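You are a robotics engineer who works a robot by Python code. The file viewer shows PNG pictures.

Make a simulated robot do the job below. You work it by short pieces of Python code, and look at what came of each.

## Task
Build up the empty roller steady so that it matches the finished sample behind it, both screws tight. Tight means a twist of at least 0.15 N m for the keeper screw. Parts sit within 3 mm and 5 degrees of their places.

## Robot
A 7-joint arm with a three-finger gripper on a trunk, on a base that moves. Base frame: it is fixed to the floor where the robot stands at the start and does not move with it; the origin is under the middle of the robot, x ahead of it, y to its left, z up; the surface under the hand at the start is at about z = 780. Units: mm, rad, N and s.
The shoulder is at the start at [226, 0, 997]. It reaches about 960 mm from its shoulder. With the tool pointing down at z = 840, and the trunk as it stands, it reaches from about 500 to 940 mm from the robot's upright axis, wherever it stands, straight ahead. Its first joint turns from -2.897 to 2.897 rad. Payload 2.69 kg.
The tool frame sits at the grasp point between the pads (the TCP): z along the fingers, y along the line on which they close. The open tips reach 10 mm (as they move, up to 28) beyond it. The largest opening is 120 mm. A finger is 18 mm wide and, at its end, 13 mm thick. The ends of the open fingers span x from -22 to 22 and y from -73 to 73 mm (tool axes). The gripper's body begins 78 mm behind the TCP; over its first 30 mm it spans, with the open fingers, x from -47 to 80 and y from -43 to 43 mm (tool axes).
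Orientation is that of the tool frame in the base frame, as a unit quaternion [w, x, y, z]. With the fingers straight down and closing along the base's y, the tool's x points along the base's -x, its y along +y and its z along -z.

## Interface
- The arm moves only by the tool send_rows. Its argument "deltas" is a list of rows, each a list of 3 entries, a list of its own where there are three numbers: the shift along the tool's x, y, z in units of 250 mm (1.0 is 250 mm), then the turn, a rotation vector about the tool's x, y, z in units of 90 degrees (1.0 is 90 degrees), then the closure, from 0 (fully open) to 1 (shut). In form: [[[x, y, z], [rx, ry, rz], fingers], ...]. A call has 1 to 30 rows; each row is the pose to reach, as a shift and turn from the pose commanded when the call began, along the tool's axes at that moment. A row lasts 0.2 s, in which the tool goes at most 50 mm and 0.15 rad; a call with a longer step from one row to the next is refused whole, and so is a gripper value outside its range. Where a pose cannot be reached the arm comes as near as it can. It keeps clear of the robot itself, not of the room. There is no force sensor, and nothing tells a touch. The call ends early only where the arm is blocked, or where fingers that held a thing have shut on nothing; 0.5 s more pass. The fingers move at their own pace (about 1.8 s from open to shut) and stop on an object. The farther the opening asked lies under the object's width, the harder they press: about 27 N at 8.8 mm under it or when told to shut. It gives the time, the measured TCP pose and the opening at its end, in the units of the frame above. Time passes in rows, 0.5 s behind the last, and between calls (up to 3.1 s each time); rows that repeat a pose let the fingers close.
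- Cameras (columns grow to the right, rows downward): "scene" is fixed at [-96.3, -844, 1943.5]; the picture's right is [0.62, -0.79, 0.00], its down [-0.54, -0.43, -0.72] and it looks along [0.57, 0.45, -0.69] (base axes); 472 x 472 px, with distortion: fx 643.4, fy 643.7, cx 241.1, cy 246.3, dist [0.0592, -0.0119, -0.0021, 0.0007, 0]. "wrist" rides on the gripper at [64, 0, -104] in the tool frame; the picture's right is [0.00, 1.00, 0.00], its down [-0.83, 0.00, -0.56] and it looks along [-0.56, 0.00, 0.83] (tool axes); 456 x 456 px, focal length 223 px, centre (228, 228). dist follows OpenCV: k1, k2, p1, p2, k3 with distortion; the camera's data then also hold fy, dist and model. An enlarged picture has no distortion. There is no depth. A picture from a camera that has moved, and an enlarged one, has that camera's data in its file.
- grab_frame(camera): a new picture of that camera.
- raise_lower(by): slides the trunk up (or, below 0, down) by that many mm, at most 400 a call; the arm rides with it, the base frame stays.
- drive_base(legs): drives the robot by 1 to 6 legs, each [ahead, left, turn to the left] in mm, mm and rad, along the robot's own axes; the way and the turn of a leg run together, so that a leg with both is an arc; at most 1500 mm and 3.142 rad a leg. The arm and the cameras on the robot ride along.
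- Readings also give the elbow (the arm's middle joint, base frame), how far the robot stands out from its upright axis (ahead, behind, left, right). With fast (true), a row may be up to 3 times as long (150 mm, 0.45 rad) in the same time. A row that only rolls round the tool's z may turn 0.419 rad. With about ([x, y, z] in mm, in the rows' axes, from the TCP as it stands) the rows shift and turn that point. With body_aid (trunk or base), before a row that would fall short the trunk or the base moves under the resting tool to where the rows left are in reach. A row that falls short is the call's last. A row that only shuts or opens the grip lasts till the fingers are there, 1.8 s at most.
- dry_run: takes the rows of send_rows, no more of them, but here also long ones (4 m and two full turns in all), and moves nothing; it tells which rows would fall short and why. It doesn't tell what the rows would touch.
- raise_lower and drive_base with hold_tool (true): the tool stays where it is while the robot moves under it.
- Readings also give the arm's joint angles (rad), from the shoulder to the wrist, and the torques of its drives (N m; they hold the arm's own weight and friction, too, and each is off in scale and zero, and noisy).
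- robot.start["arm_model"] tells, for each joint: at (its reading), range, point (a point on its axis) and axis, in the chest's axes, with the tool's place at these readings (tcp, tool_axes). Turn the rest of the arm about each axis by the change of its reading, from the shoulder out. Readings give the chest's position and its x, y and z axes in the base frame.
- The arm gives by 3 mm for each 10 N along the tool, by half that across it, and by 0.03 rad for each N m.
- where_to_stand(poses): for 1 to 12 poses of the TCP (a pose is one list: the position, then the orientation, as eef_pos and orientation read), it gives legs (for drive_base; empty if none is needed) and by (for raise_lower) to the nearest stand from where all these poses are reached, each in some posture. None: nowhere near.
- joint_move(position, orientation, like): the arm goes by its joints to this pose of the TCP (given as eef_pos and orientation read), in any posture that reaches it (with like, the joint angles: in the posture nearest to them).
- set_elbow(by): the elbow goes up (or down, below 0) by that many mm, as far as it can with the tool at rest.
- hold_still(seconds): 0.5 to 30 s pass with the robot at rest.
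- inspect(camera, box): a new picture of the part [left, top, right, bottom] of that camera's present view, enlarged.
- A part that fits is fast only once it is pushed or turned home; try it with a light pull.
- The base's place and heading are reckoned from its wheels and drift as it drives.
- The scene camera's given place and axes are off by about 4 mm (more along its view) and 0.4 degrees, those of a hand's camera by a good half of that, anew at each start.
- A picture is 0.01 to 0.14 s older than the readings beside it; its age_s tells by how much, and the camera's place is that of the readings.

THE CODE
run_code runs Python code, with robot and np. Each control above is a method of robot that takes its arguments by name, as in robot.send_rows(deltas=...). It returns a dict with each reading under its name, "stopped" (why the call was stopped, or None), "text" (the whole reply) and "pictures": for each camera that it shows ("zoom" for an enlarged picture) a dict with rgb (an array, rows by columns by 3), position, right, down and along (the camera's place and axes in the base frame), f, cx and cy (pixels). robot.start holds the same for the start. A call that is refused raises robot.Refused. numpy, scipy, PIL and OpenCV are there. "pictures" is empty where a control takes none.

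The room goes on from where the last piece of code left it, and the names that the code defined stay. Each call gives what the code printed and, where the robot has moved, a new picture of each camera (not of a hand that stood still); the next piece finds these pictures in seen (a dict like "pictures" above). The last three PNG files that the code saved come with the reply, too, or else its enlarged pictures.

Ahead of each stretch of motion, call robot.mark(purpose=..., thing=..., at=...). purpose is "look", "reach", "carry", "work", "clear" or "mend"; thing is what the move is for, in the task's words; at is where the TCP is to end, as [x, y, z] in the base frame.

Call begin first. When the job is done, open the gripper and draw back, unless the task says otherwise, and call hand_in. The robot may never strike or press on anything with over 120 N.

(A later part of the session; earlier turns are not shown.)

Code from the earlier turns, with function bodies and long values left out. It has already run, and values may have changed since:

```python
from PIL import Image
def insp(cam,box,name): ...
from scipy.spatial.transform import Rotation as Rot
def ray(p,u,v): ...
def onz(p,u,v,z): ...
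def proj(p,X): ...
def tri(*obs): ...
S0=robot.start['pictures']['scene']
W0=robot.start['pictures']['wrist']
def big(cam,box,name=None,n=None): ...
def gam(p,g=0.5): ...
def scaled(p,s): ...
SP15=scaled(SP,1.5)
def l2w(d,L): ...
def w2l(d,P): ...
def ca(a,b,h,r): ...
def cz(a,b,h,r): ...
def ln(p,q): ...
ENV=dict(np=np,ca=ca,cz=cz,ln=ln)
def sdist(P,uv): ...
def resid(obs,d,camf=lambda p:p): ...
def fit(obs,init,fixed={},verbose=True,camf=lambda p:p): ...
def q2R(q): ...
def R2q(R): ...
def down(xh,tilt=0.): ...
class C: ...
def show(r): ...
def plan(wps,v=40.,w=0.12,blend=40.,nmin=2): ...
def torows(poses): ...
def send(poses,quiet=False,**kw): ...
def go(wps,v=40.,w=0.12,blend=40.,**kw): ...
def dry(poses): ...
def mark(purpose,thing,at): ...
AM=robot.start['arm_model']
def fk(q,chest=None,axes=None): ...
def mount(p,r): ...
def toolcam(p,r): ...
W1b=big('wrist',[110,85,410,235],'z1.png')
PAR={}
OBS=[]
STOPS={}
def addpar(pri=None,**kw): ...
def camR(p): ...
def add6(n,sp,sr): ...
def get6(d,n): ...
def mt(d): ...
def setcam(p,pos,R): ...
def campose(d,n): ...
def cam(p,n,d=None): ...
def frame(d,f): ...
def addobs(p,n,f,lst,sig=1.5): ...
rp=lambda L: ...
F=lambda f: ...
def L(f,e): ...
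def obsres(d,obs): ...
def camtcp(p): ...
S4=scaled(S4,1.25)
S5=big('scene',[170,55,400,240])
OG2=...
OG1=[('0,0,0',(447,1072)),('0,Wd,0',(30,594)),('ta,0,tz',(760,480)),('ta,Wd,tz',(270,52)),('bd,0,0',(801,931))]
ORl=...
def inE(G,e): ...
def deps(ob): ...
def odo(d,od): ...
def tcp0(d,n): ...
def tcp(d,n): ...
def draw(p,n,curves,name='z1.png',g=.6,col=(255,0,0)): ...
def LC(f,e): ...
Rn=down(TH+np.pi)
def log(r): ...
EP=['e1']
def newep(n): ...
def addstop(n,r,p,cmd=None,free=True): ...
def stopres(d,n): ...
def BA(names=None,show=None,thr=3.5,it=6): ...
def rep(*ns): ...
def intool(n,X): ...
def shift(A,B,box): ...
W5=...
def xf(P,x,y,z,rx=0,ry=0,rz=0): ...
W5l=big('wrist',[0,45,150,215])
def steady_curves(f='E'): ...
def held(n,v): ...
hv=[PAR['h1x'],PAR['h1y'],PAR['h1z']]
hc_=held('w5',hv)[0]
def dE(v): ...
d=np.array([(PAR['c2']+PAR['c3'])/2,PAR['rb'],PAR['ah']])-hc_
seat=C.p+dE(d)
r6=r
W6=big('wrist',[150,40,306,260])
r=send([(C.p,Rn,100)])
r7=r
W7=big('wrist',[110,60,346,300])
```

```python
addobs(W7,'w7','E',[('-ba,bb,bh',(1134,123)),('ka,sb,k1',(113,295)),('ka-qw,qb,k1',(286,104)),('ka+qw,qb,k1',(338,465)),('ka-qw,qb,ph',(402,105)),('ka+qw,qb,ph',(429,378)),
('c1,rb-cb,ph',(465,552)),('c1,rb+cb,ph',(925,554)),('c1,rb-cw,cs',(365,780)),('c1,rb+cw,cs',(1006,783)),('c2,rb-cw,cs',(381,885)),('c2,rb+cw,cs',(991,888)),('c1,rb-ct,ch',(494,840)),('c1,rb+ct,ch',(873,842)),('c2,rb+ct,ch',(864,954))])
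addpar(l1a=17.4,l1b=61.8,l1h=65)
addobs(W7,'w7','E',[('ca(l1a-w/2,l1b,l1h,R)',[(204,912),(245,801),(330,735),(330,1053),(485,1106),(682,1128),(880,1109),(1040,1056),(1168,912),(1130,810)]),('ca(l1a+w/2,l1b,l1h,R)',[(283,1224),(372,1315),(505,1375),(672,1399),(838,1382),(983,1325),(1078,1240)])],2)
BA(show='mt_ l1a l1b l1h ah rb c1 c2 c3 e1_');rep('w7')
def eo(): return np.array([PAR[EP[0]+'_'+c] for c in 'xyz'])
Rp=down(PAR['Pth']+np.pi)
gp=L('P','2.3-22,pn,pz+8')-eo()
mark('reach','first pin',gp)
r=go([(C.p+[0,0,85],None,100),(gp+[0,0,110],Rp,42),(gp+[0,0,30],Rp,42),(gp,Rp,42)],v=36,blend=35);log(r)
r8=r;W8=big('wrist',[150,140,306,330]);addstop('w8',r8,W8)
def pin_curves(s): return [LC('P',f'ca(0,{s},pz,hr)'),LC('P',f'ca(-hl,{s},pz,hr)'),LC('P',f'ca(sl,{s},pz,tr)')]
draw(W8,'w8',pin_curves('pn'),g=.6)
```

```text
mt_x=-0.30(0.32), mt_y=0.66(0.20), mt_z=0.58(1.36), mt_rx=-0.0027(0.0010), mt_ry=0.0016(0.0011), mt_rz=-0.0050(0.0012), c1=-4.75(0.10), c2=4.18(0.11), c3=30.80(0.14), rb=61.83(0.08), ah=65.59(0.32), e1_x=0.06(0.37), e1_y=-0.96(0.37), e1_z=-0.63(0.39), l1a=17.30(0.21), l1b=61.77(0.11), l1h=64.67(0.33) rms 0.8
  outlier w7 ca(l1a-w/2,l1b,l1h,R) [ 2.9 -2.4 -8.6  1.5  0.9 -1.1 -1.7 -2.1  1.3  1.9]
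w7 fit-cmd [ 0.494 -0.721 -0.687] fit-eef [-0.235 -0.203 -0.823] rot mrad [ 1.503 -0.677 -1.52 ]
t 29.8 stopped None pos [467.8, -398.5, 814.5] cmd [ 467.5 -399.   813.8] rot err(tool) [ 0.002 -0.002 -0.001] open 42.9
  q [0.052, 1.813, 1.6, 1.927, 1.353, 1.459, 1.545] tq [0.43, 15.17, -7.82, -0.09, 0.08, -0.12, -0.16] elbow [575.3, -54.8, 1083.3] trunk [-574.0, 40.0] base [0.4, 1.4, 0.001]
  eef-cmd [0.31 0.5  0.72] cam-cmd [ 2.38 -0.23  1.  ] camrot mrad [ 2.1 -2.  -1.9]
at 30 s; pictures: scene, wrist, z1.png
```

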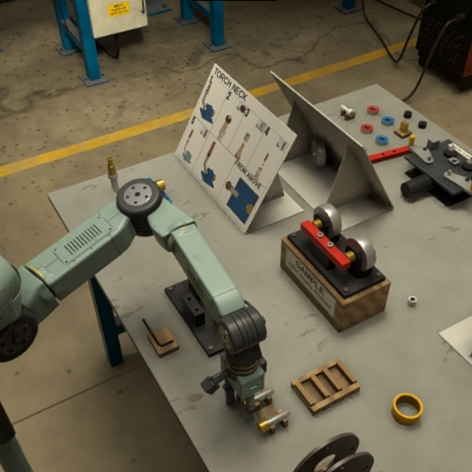

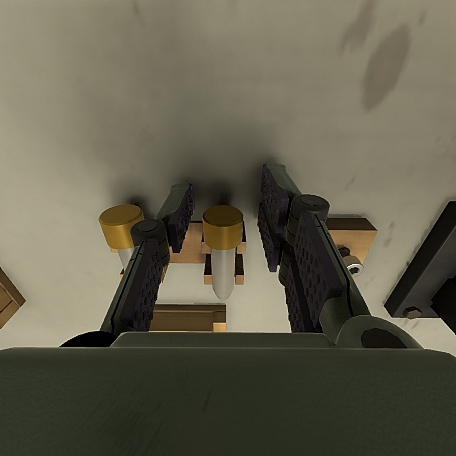

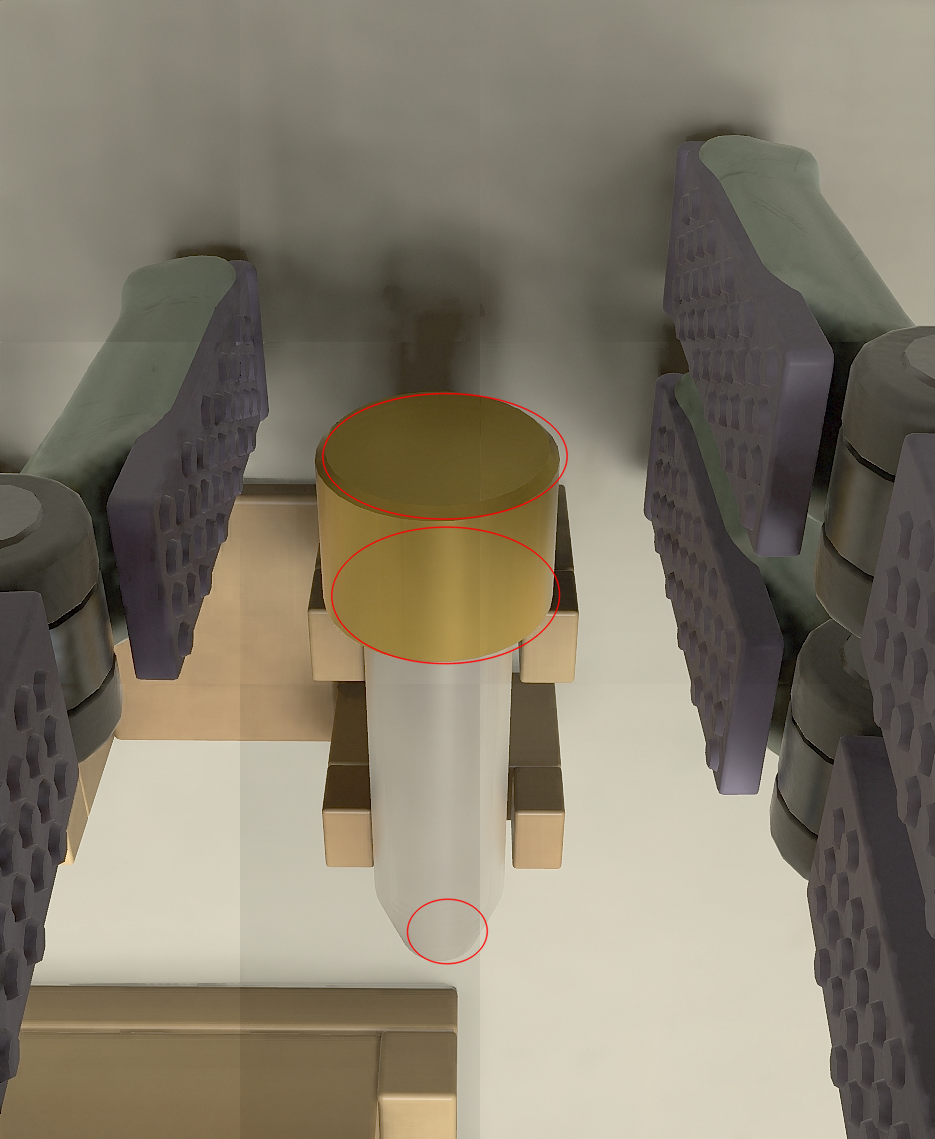

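```python
addobs(W8,'w8','P',[('u1,pn-uw,uh',(308,612)),('u2,pn-uw,uh',(312,681)),('u1,pn+uw,uh',(579,613)),('u2,pn+uw,uh',(576,683)),('u3,pn-uw,uh',(323,810)),('u4,pn-uw,uh',(326,867)),('u3,pn+uw,uh',(565,811)),('u4,pn+uw,uh',(562,868))],2)
addpar(1,q1=0)
addobs(W8,'w8','P',[('ca(d2,pn+q1,pz,hr)',[(438,664),(365,648),(510,648)]),('ca(d2-hl+.7,pn+q1,pz,hr)',[(315,462),(559,462),(437,522)])],2)
BA(show='u1 d2 q1 pz hl e1_');rep('w8')
hp=intool('w8',L('P','d2,pn+q1,pz'));print('shoulder',hp,'post',intool('w8',L('P','u1,pn+uw,uh')))
g2=C.p+C.R.apply([hp[0]+19.9,hp[1]+.3,0])
r=send([(g2,Rp,32),(g2,Rp,0)]);log(r)
Wa=big('wrist',[150,140,306,330])
mark('carry','first pin',L('E','c1-20,rb,ah+8'))
r=go([(g2+[0,0,6],Rp,0)],v=5);log(r)
Wb=big('wrist',[150,140,306,330])
Image.fromarray(np.hstack([gam(Wa,.7)[300:1050,180:760],gam(Wb,.7)[300:1050,180:760]])).save('z1.png')
```

```text
pz=25.61(0.25), hl=16.99(0.13), d2=0.20(0.16), e1_x=0.22(0.35), e1_y=-0.76(0.35), e1_z=-0.43(0.37), u1=3.51(0.16), q1=-0.46(0.17) rms 0.81
w8 fit-cmd [0.973 0.204 0.144] fit-eef [ 0.664 -0.298 -0.577] rot mrad [ 1.714 -2.22  -1.762]
shoulder [-19.256  -2.121   8.68 ] post [-22.565  12.647   8.899]
t 30.7 stopped None pos [467.2, -400.8, 813.8] cmd [ 466.2 -400.5  813.8] rot err(tool) [-0.    -0.002 -0.003] open 23.1
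  q [0.059, 1.813, 1.602, 1.922, 1.354, 1.459, 1.541] tq [0.73, 14.99, -8.0, -0.27, 0.09, -0.29, -0.11] elbow [571.4, -56.1, 1083.3] trunk [-574.0, 40.0] base [0.4, 1.4, 0.001]
  eef-cmd [ 0.96 -0.33  0.02] cam-cmd [0.9  0.02 0.15] camrot mrad [ 2.1 -2.1 -5.6]
t 31.7 stopped None pos [465.4, -401.5, 819.1] cmd [ 466.2 -400.5  819.8] rot err(tool) [0.    0.    0.001] open 23.1
  q [0.063, 1.82, 1.592, 1.916, 1.344, 1.466, 1.543] tq [0.82, 15.99, -7.85, -0.65, 0.04, 0.06, -0.15] elbow [572.8, -55.9, 1083.6] trunk [-574.0, 40.0] base [0.4, 1.4, 0.001]
  eef-cmd [-0.84 -1.03 -0.68] cam-cmd [ 0.44 -1.12  0.01] camrot mrad [ 2.8 -1.5 -2.4]
at 32 s; pictures: scene, wrist, z1.png
```

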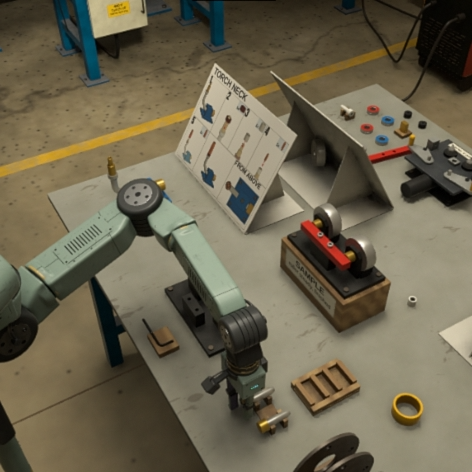

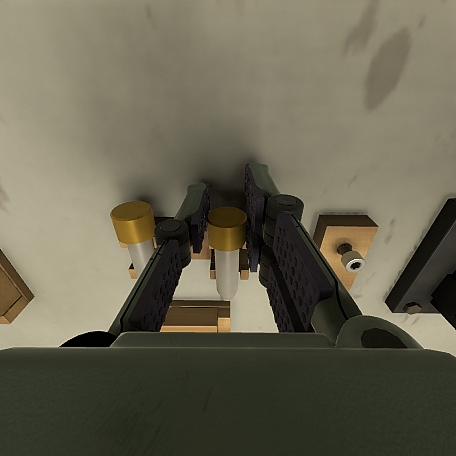

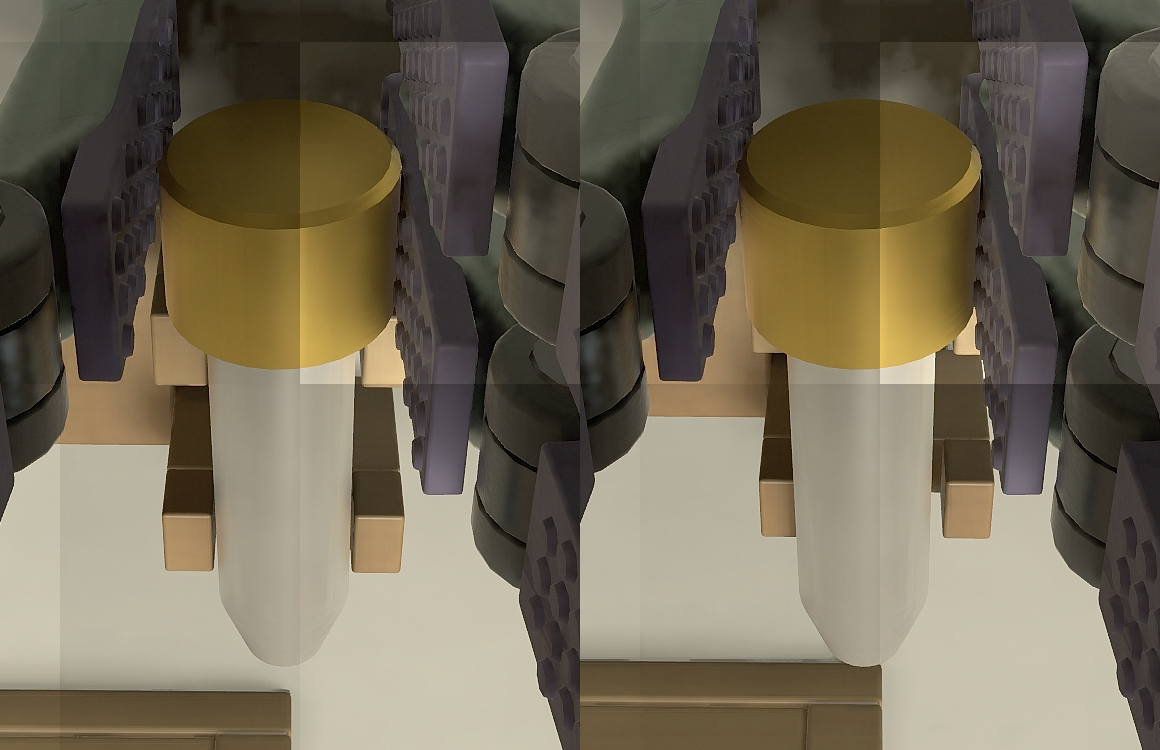

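```python
Rn=down(PAR['Eth']+np.pi)
pre=L('E','c1-6-74,rb,ah-.4+8.6')-eo()
r=go([(g2+[0,0,35],None,0),(L('E','-100,-170,105'),Rn,0),(L('E','-100,rb,100'),Rn,0),(pre,Rn,0)],v=28,blend=30);log(r)
r9=r;W9=big('wrist',[90,170,320,335]);addstop('w9',r9,W9);Image.fromarray(gam(W9,.5)).save('z1.png')
S9=scaled(big('scene',[150,245,229,324]),2.5);Image.fromarray(gam(S9,.5)).save('z2.png')
```

```text
t 35.5 stopped None pos [567.8, -81.7, 853.0] cmd [566.3 -81.7 853.9] rot err(tool) [ 0.     0.002 -0.001] open 23.1
  q [-0.923, 1.698, 1.346, 2.286, 1.325, 1.656, 2.121] tq [0.8, 12.33, -6.74, -0.78, 0.14, -0.08, -0.13] elbow [467.4, 261.7, 1048.0] trunk [-574.0, 40.0] base [0.4, 1.4, 0.001]
  eef-cmd [ 1.52 -0.04 -0.93] cam-cmd [ 0.68 -0.9  -0.79] camrot mrad [ 0.9  0.8 -5.5]
at 35 s; pictures: scene, wrist, z1.png, z2.png
```

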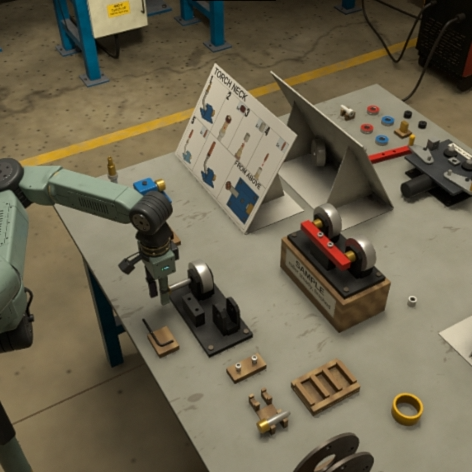

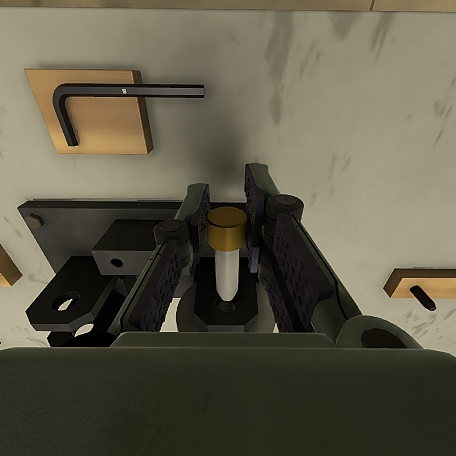

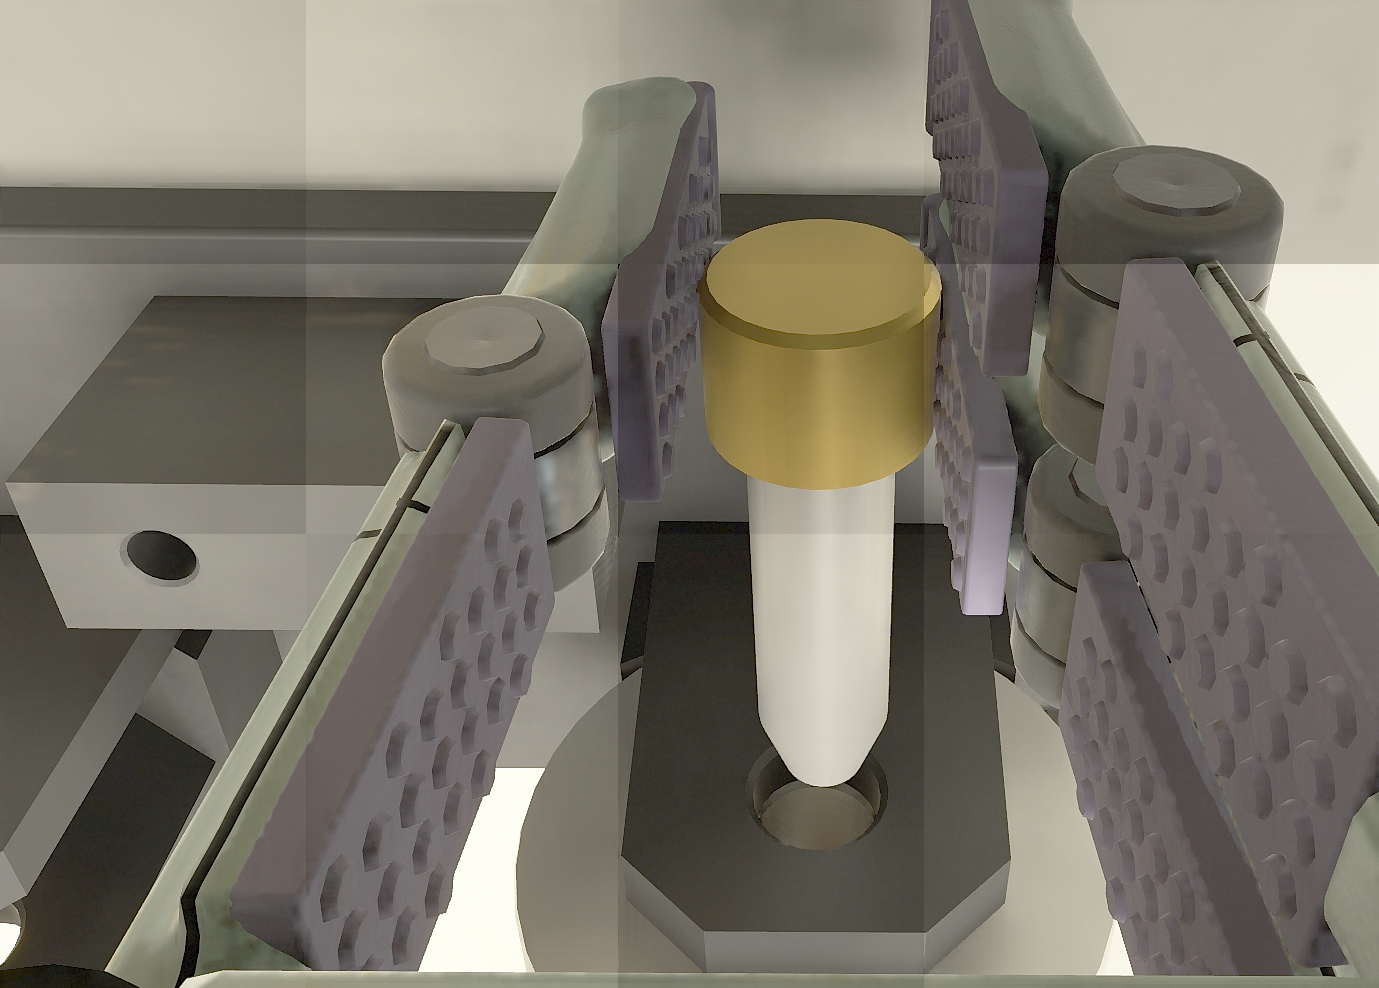

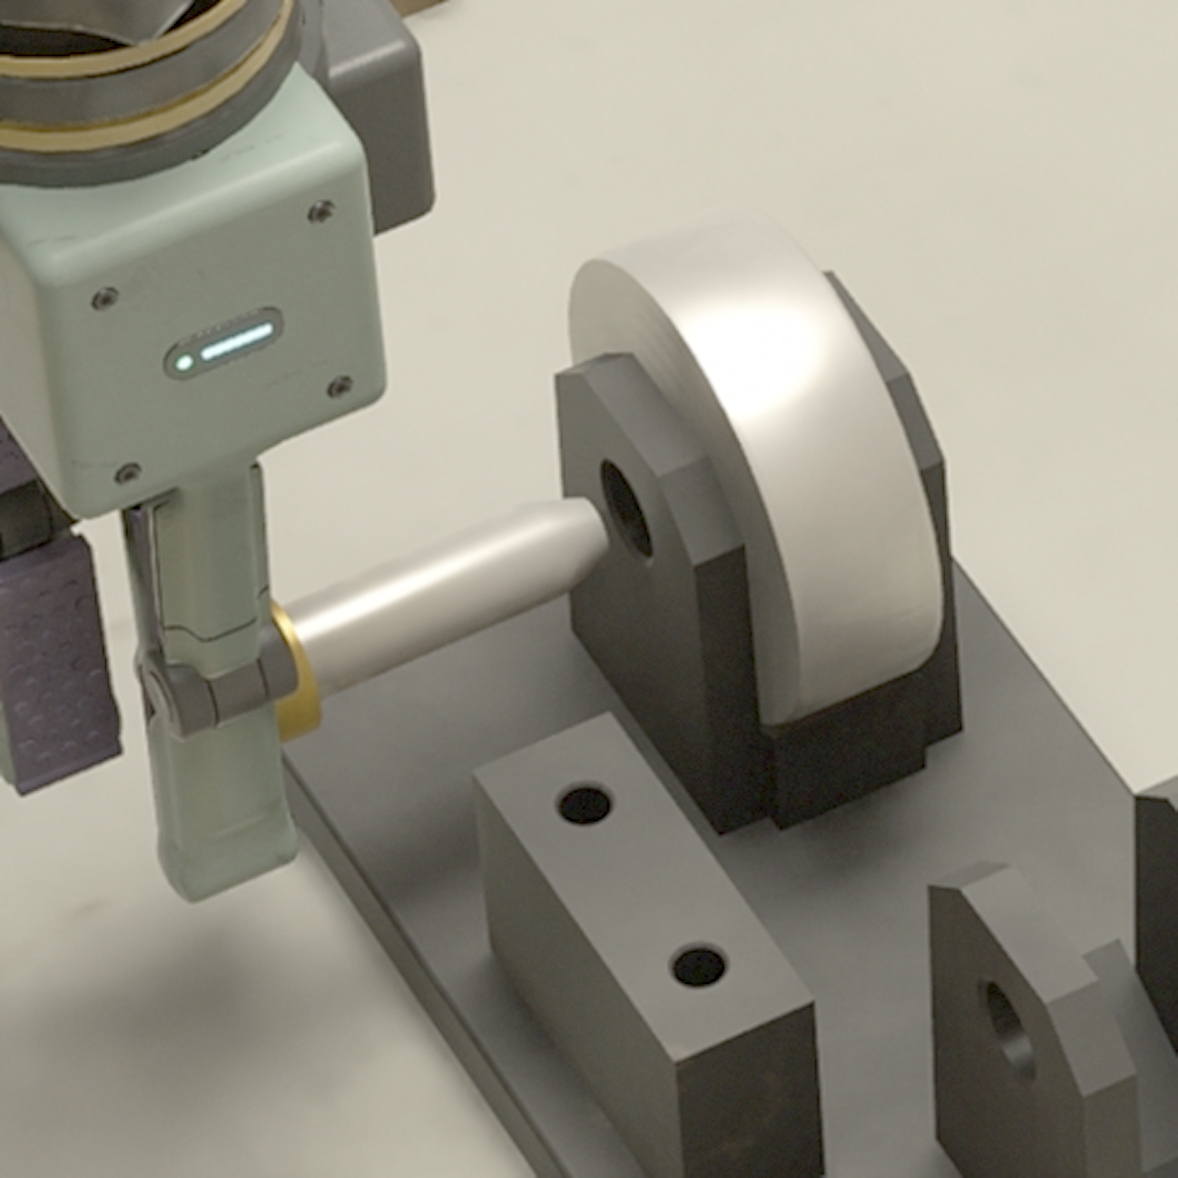

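```python
addobs(W9,'w9','E',[('ka,-sb,k1',(160,559)),('ka-qw,-qb,k1',(7,483)),('ka+qw,-qb,k1',(66,627)),('ka-qw,-qb,ph',(155,296)),('ka+qw,qb,k1',(599,632)),
('c1,rb-cb,ph',(659,521)),('c1,rb-cw,cs',(622,857)),('c1,rb+cw,cs',(1011,859)),('c1,rb-ct,ch',(704,931)),('c1,rb+ct,ch',(926,933)),('c2,rb+cw,cs',(1004,902))])
addpar(hx=-20,hy=0,hz=8.6);addpar(.01,hry=0,hrz=0)
addobs(W9,'tool',None,[('xf(ca(0,0,0,hr),hx,hy,hz,0,hry,hrz)',[(820,489),(748,474),(893,474)]),('xf(ca(hl-.7,0,0,hr),hx,hy,hz,0,hry,hrz)',[(699,288),(941,288),(820,349)]),('xf(ca(-sl,0,0,tr),hx,hy,hz,0,hry,hrz)',[(822,786),(795,775),(851,775)])],2)
addobs(S9,'scene','@w9',[('xf(ca(-sl,0,0,tr),hx,hy,hz,0,hry,hrz)',[(588,499),(602,515),(608,543)]),('xf(ca(0,0,0,hr),hx,hy,hz,0,hry,hrz)',[(278,605),(305,650),(321,715)])],2.5)
addobs(S9,'scene','E',[('c1,rb,ah',(627,511)),('ka,sb,k1',(585,803)),('ka,-sb,k1',(699,965))],2.5)
BA(show='hx hy hz hry hrz ah e1_');rep('w9')
hh=[PAR[k] for k in('hx','hy','hz')]
pp=held('w9',xf([[0,0,0],[-PAR['sl'],0,0]],*hh,0,PAR['hry'],PAR['hrz']));print(pp)
W9k=big('wrist',[10,50,220,170],'z1.png')
```

```text
ah=65.67(0.30), e1_x=0.36(0.33), e1_y=-0.73(0.33), e1_z=-0.50(0.34), hx=-20.65(0.39), hy=0.21(0.17), hz=9.41(1.40), hry=0.0027(0.0051), hrz=-0.0065(0.0041) rms 0.79
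w9 fit-cmd [ 0.424 -0.752 -0.634] fit-eef [-1.099 -0.712  0.3  ] rot mrad [ 1.017  1.5   -3.419]
[[-64.115  62.065  64.222]
 [-10.138  62.636  63.995]]
at 35 s; pictures: z1.png
```

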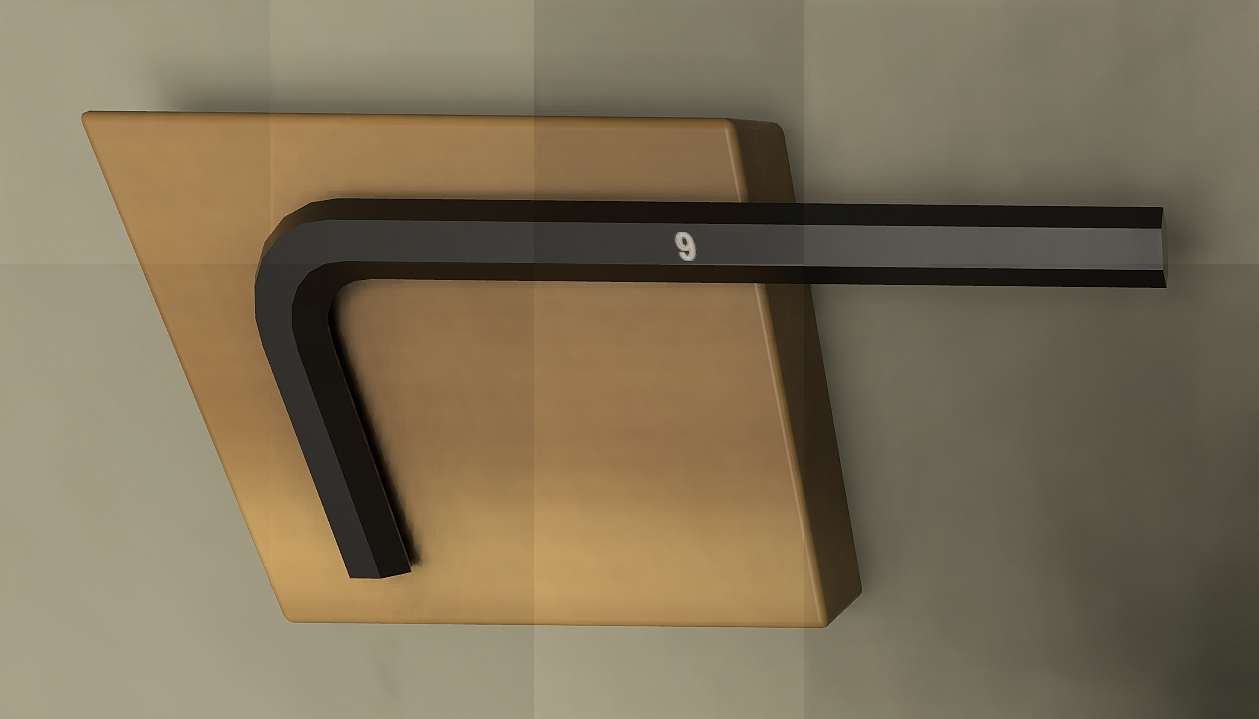

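```python
def jac(q):
    T=np.eye(4);ax=[];pt=[]
    for i in range(7):
        a=np.array(AM['axis'][i]);a=a/np.linalg.norm(a);p=np.array(AM['point'][i])
        ax.append(T[:3,:3]@a);pt.append((T@np.r_[p,1])[:3])
        R=Rot.from_rotvec(a*(q[i]-AM['at'][i])).as_matrix();M=np.eye(4);M[:3,:3]=R;M[:3,3]=p-R@p;T=T@M
    P=(T@np.r_[AM['tcp'],1])[:3]
    return np.array([np.cross(a,P-p)/1000 for a,p in zip(ax,pt)]),T[:3,:3]@np.array(AM['tool_axes']).T
def force(r,r0):
    """force the tool exerts, tool axes, from the change of the torques"""
    J,R=jac(r['joint angles']);f=np.linalg.lstsq(J,np.array(r['joint torques'])-r0['joint torques'],rcond=None)[0];return (R.T@f).round(1)
Ri=down(PAR['Eth']+np.pi-.006)
p0=C.p+dE([0,-.25,1.2]);end=p0+dE([57.7,0,0])
mark('work','first pin',end)
r=go([(p0+dE([3,0,0]),Ri,0),(p0+dE([30,0,0]),Ri,0)],v=7,blend=2);log(r);f=force(r,r9);print(f)
if np.linalg.norm(f)<22:
    r=go([(end,Ri,0)],v=7);log(r);print(force(r,r9))
r10=r;W10=big('wrist',[150,170,306,335]);addstop('w10',r10,W10,free=False);Image.fromarray(gam(W10,.5)).save('z1.png')
S10=scaled(big('scene',[150,245,229,324]),2);Image.fromarray(gam(S10,.5)).save('z2.png')
```

```text
t 37.1 stopped None pos [594.7, -92.7, 853.2] cmd [594.2 -92.7 855.1] rot err(tool) [-0.001  0.004 -0.002] open 23.1
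  q [-0.862, 1.703, 1.367, 2.189, 1.34, 1.662, 2.166] tq [1.14, 13.12, -7.63, -0.57, 0.08, -0.36, -0.06] elbow [484.5, 249.6, 1050.5] trunk [-574.0, 40.0] base [0.4, 1.4, 0.001]
  eef-cmd [ 0.54  0.03 -1.93] cam-cmd [ 1.83 -1.41 -0.41] camrot mrad [ 0.9  4.3 -4.1]
[ 0.5 -0.8 -3.1]
t 38.6 stopped None pos [619.8, -102.8, 853.9] cmd [ 620.  -102.7  855.1] rot err(tool) [ 0.     0.    -0.002] open 23.1
  q [-0.812, 1.703, 1.388, 2.103, 1.361, 1.66, 2.203] tq [2.13, 14.89, -8.81, -1.32, 0.3, -0.79, -0.13] elbow [495.8, 233.1, 1048.1] trunk [-574.0, 40.0] base [0.4, 1.4, 0.001]
  eef-cmd [-0.19 -0.06 -1.23] cam-cmd [ 0.25 -1.25 -0.94] camrot mrad [ 1.2  0.1 -1.6]
[-1.8 -1.7 -6.7]
at 39 s; pictures: scene, wrist, z1.png, z2.png
```

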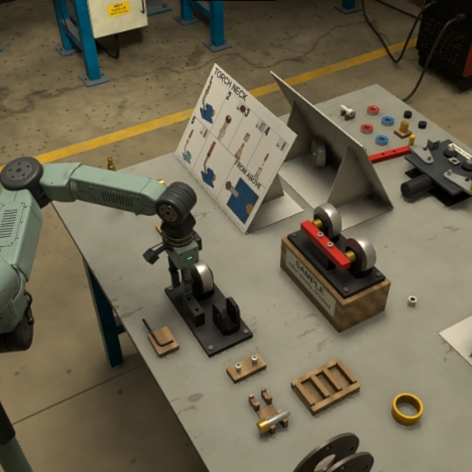

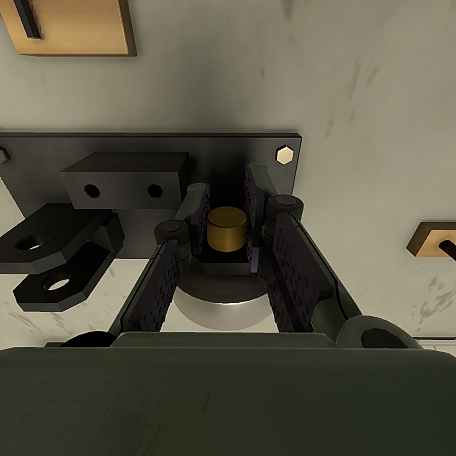

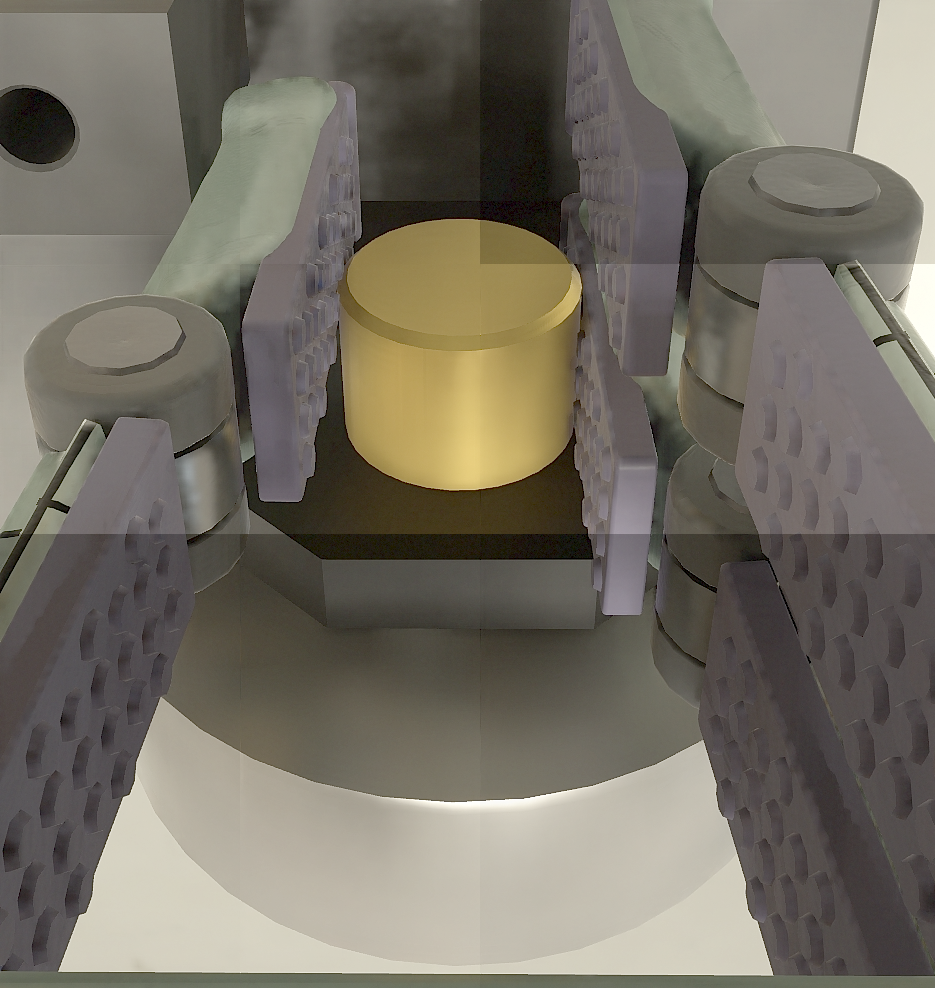

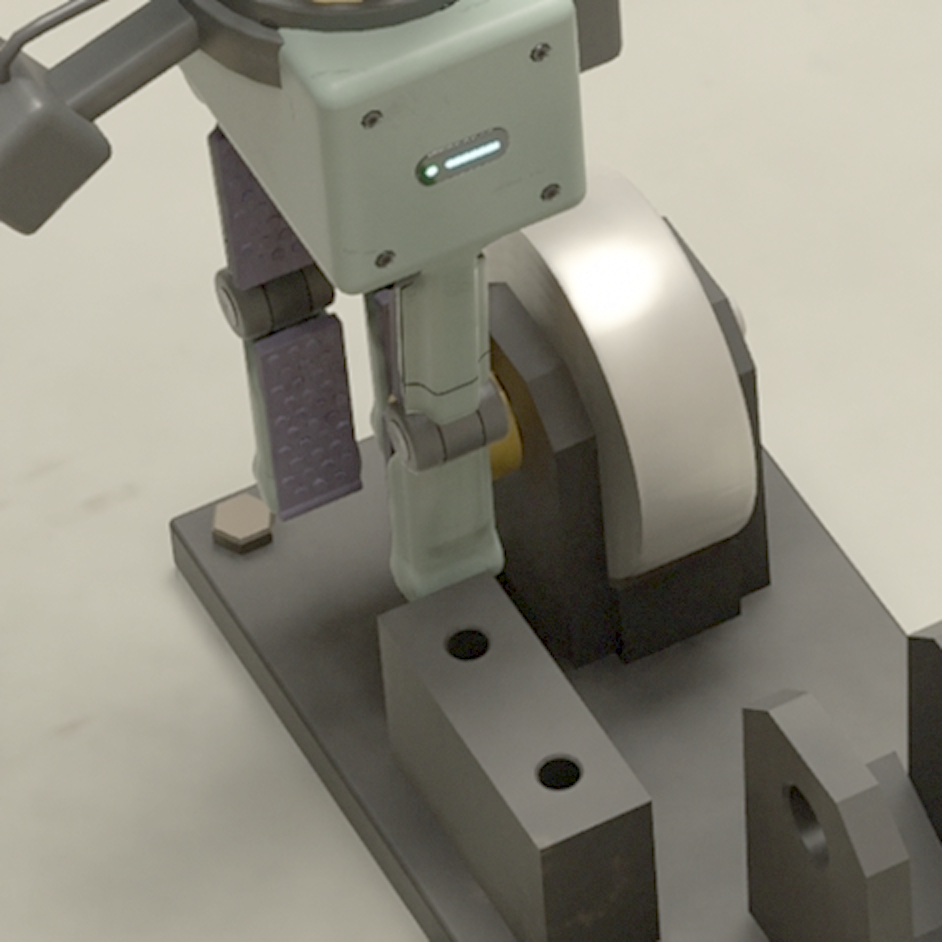

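```python
mark('work','first pin',end)
e0=end+[0,0,-.4];b0=e0+dE([-2.7,0,0])
r=send([(e0,Ri,27.5),(e0,Ri,27.5),(e0,Ri,27.5),(b0,Ri,27.5)]);ra_=r
r=send([(b0,Ri,0),(b0+dE([1.4,0,0]),Ri,0),(b0+dE([2.8,0,0]),Ri,0)]);log(r);print(force(r,ra_))
r11=r;W11=big('wrist',[150,170,306,335]);Image.fromarray(np.hstack([gam(W10,.5)[:700,:760],gam(W11,.5)[:700,:760]])).save('z1.png')
S11=scaled(big('scene',[150,245,229,324]),2);Image.fromarray(gam(S11,.5)).save('z2.png')
```

```text
t 40.0 stopped None pos [617.9, -102.2, 854.8] cmd [ 617.5 -101.8  854.7] rot err(tool) [ 0.     0.    -0.002] open 27.4
  q [-0.815, 1.705, 1.386, 2.11, 1.36, 1.66, 2.197] tq [0.58, 13.56, -6.88, -0.01, 0.01, -0.03, -0.01] elbow [496.4, 235.8, 1046.7] trunk [-574.0, 40.0] base [0.4, 1.4, 0.001]
t 41.2 stopped None pos [619.9, -102.9, 853.9] cmd [ 620.1 -102.8  854.7] rot err(tool) [-0.002  0.    -0.004] open 23.4
  q [-0.812, 1.705, 1.388, 2.105, 1.36, 1.662, 2.199] tq [1.18, 13.19, -7.47, -1.3, 0.52, -0.97, -0.04] elbow [497.3, 235.9, 1051.4] trunk [-574.0, 40.0] base [0.4, 1.4, 0.001]
  eef-cmd [-0.18 -0.13 -0.83] cam-cmd [ 0.75  0.57 -1.05] camrot mrad [-0.4  1.8 -5.9]
[-5.1 -1.2  1. ]
at 41 s; pictures: scene, wrist, z1.png, z2.png
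```

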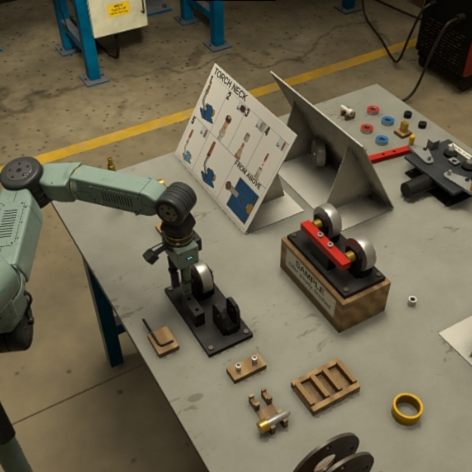

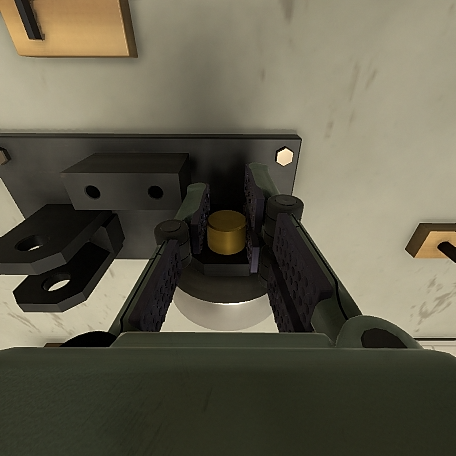

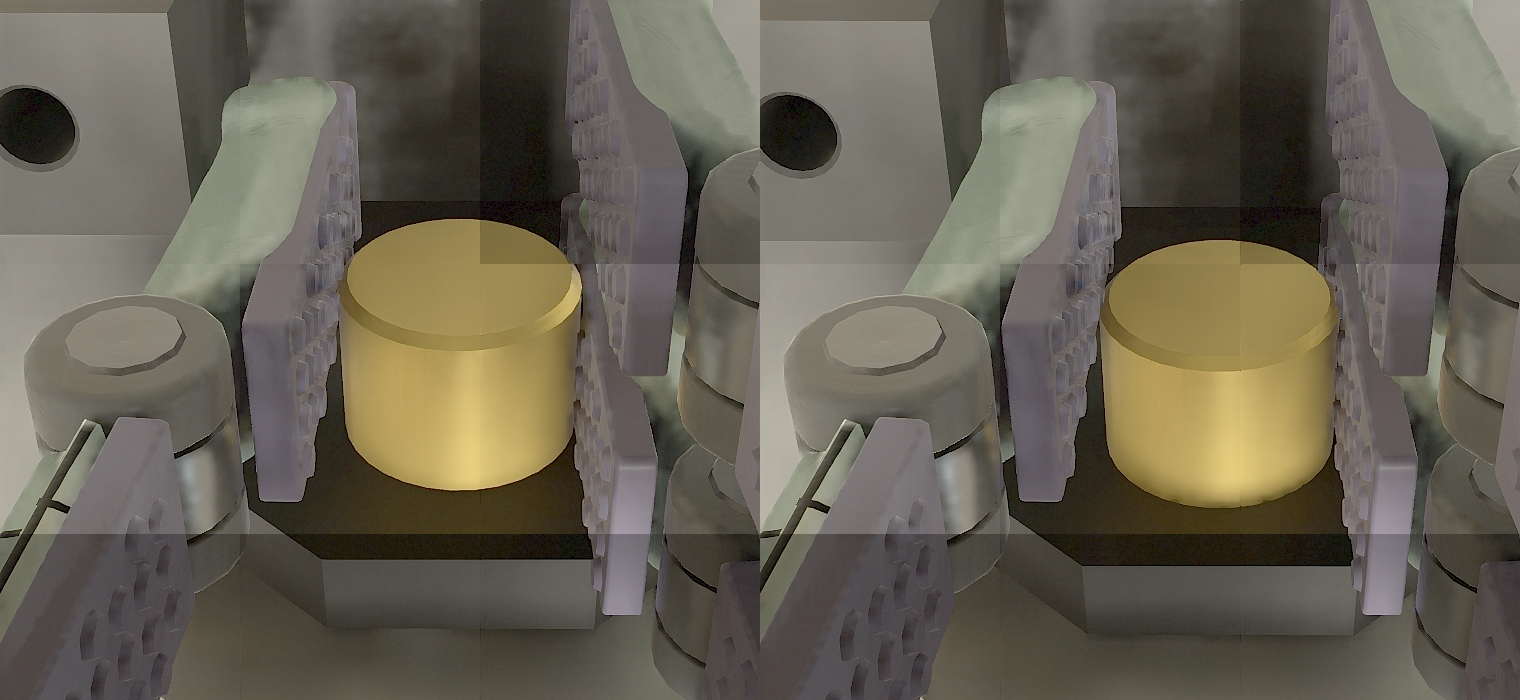

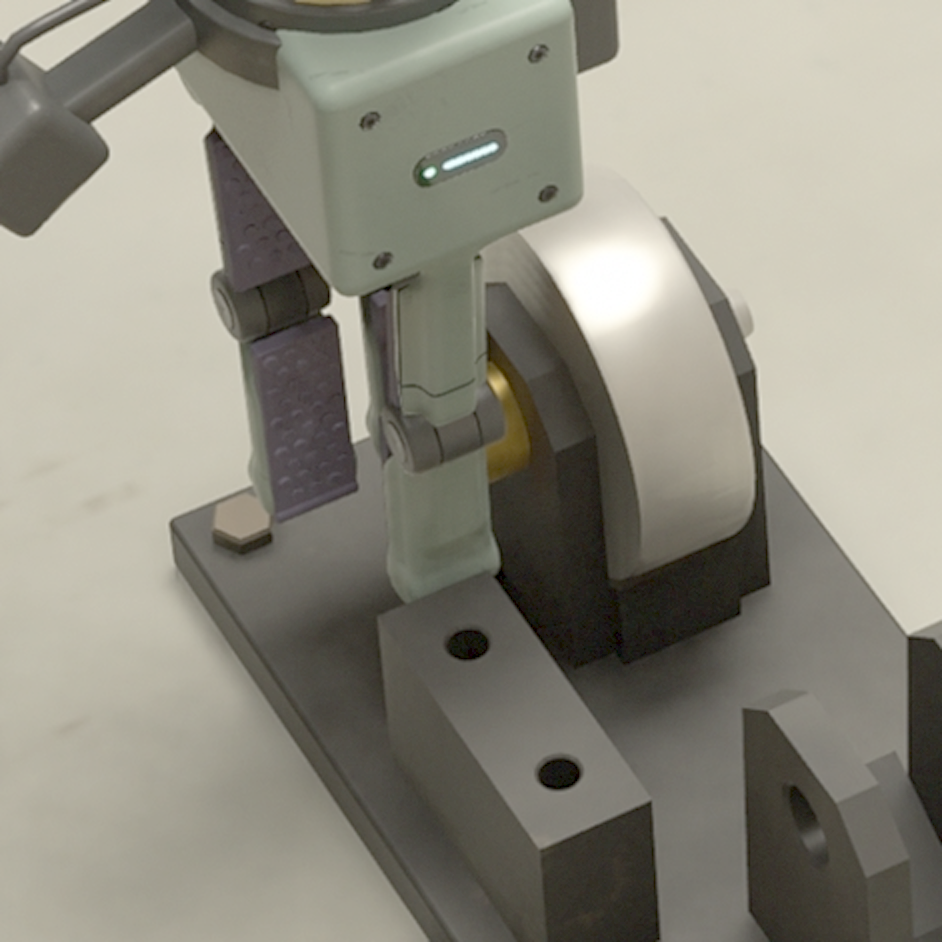

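```python
c5=cam(S5,'scene');c4=cam(S4,'scene');Zt=PAR['Z']
G2=fit([(c5,e,uv) for e,uv in OG2],dict(X=1220,Y=-330,th=-.37,ta=150,tz=220,Wd=380,ga=.8,g1=80,bd=180,gd=180),dict(Z=Zt))
G1=fit([(c5,e,uv) for e,uv in OG1],dict(X=880,Y=-50,th=-.37,ta=150,tz=220,Wd=380,bd=180),dict(Z=Zt))
GR=fit([(c4,e,uv) for e,uv in ORl],dict(X=1200,Y=-60,th=-.9),dict(Z=Zt,hc=41.8,R=39.6,w=24.8))
E=F('E')
print(inE(G2,'0,0,0'),inE(G2,'-ta,Wd,tz'),inE(G1,'0,0,0'),inE(G1,'ta,Wd,tz'),inE(GR,'0,0,hc'),np.degrees(GR['th']-E['th']))
Sc=setcam(S0,*campose(PAR,'scene'))
for n,(u,v,z) in dict(c1=(48,193,780),edge=(209,471,780),c2=(378,84,780),leg=(117,364,0),bluefoot=(95,84,0),bluefoot2=(218,49,0),bluefoot3=(348,12,0),yel1=(0,175,0),yel2=(415,42,0),cable=(403,100,0),cable2=(396,62,0),weld=(420,62,0),weld2=(462,92,0),torch1=(137,215,780),torch2=(173,203,780),torch3=(122,195,780)).items(): print(n,w2l(E,onz(Sc,u,v,z))[0].round(0))
for n,(u,v) in dict(pole1=(299,34),pole2=(376,34)).items(): print(n,onz(W0,u,v,0),w2l(E,onz(W0,u,v,0))[0].round(0))
print('robot',w2l(E,[0,0,0]))
a=big('scene',[0,130,240,472]);Image.fromarray(gam(a,.6)[::2,::2]).save('z1.png')
Image.fromarray(gam(scaled(W0,2),.6)).save('z2.png')
```

```text
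{'X': 1230.89, 'Y': -331.1, 'th': -0.3737, 'ta': 150.88, 'tz': 263.15, 'Wd': 418.76, 'ga': 0.79, 'g1': 84.28, 'bd': 190.08, 'gd': 181.37} rms 2.44 max 4.71
{'X': 893.05, 'Y': -71.26, 'th': -0.3697, 'ta': 150.15, 'tz': 263.15, 'Wd': 420.22, 'bd': 190.83} rms 0.45 max 0.91
{'X': 1275.54, 'Y': -48.84, 'th': -0.7771} rms 1.07 max 1.83
[624.425  69.839   0.   ] [475.271 489.22  263.152] [215.525 190.077   0.   ] [365.722 610.281 263.152] [564.088 349.166  41.8  ] -23.34843044244513
c1 [-179.  628.    0.]
edge [-183. -347.    0.]
c2 [1015.  620.    0.]
leg [-114.  553. -780.]
bluefoot [ 550. 2477. -780.]
bluefoot2 [1381. 2487. -780.]
bluefoot3 [2405. 2486. -780.]
yel1 [-169. 1893. -780.]
yel2 [2502. 1911. -780.]
cable [1983. 1417. -780.]
cable2 [2233. 1774. -780.]
weld [2356. 1697. -780.]
weld2 [2323. 1307. -780.]
torch1 [  1. 412.   0.]
torch2 [109. 407.   0.]
torch3 [ -0. 513.   0.]
pole1 [ 108.175 -142.89     0.   ] [-490. -160. -780.]
pole2 [106.986 156.575   0.   ] [-600.  119. -780.]
robot [[-642.951  -66.1   -779.641]]
at 41 s; pictures: z1.png, z2.png
```

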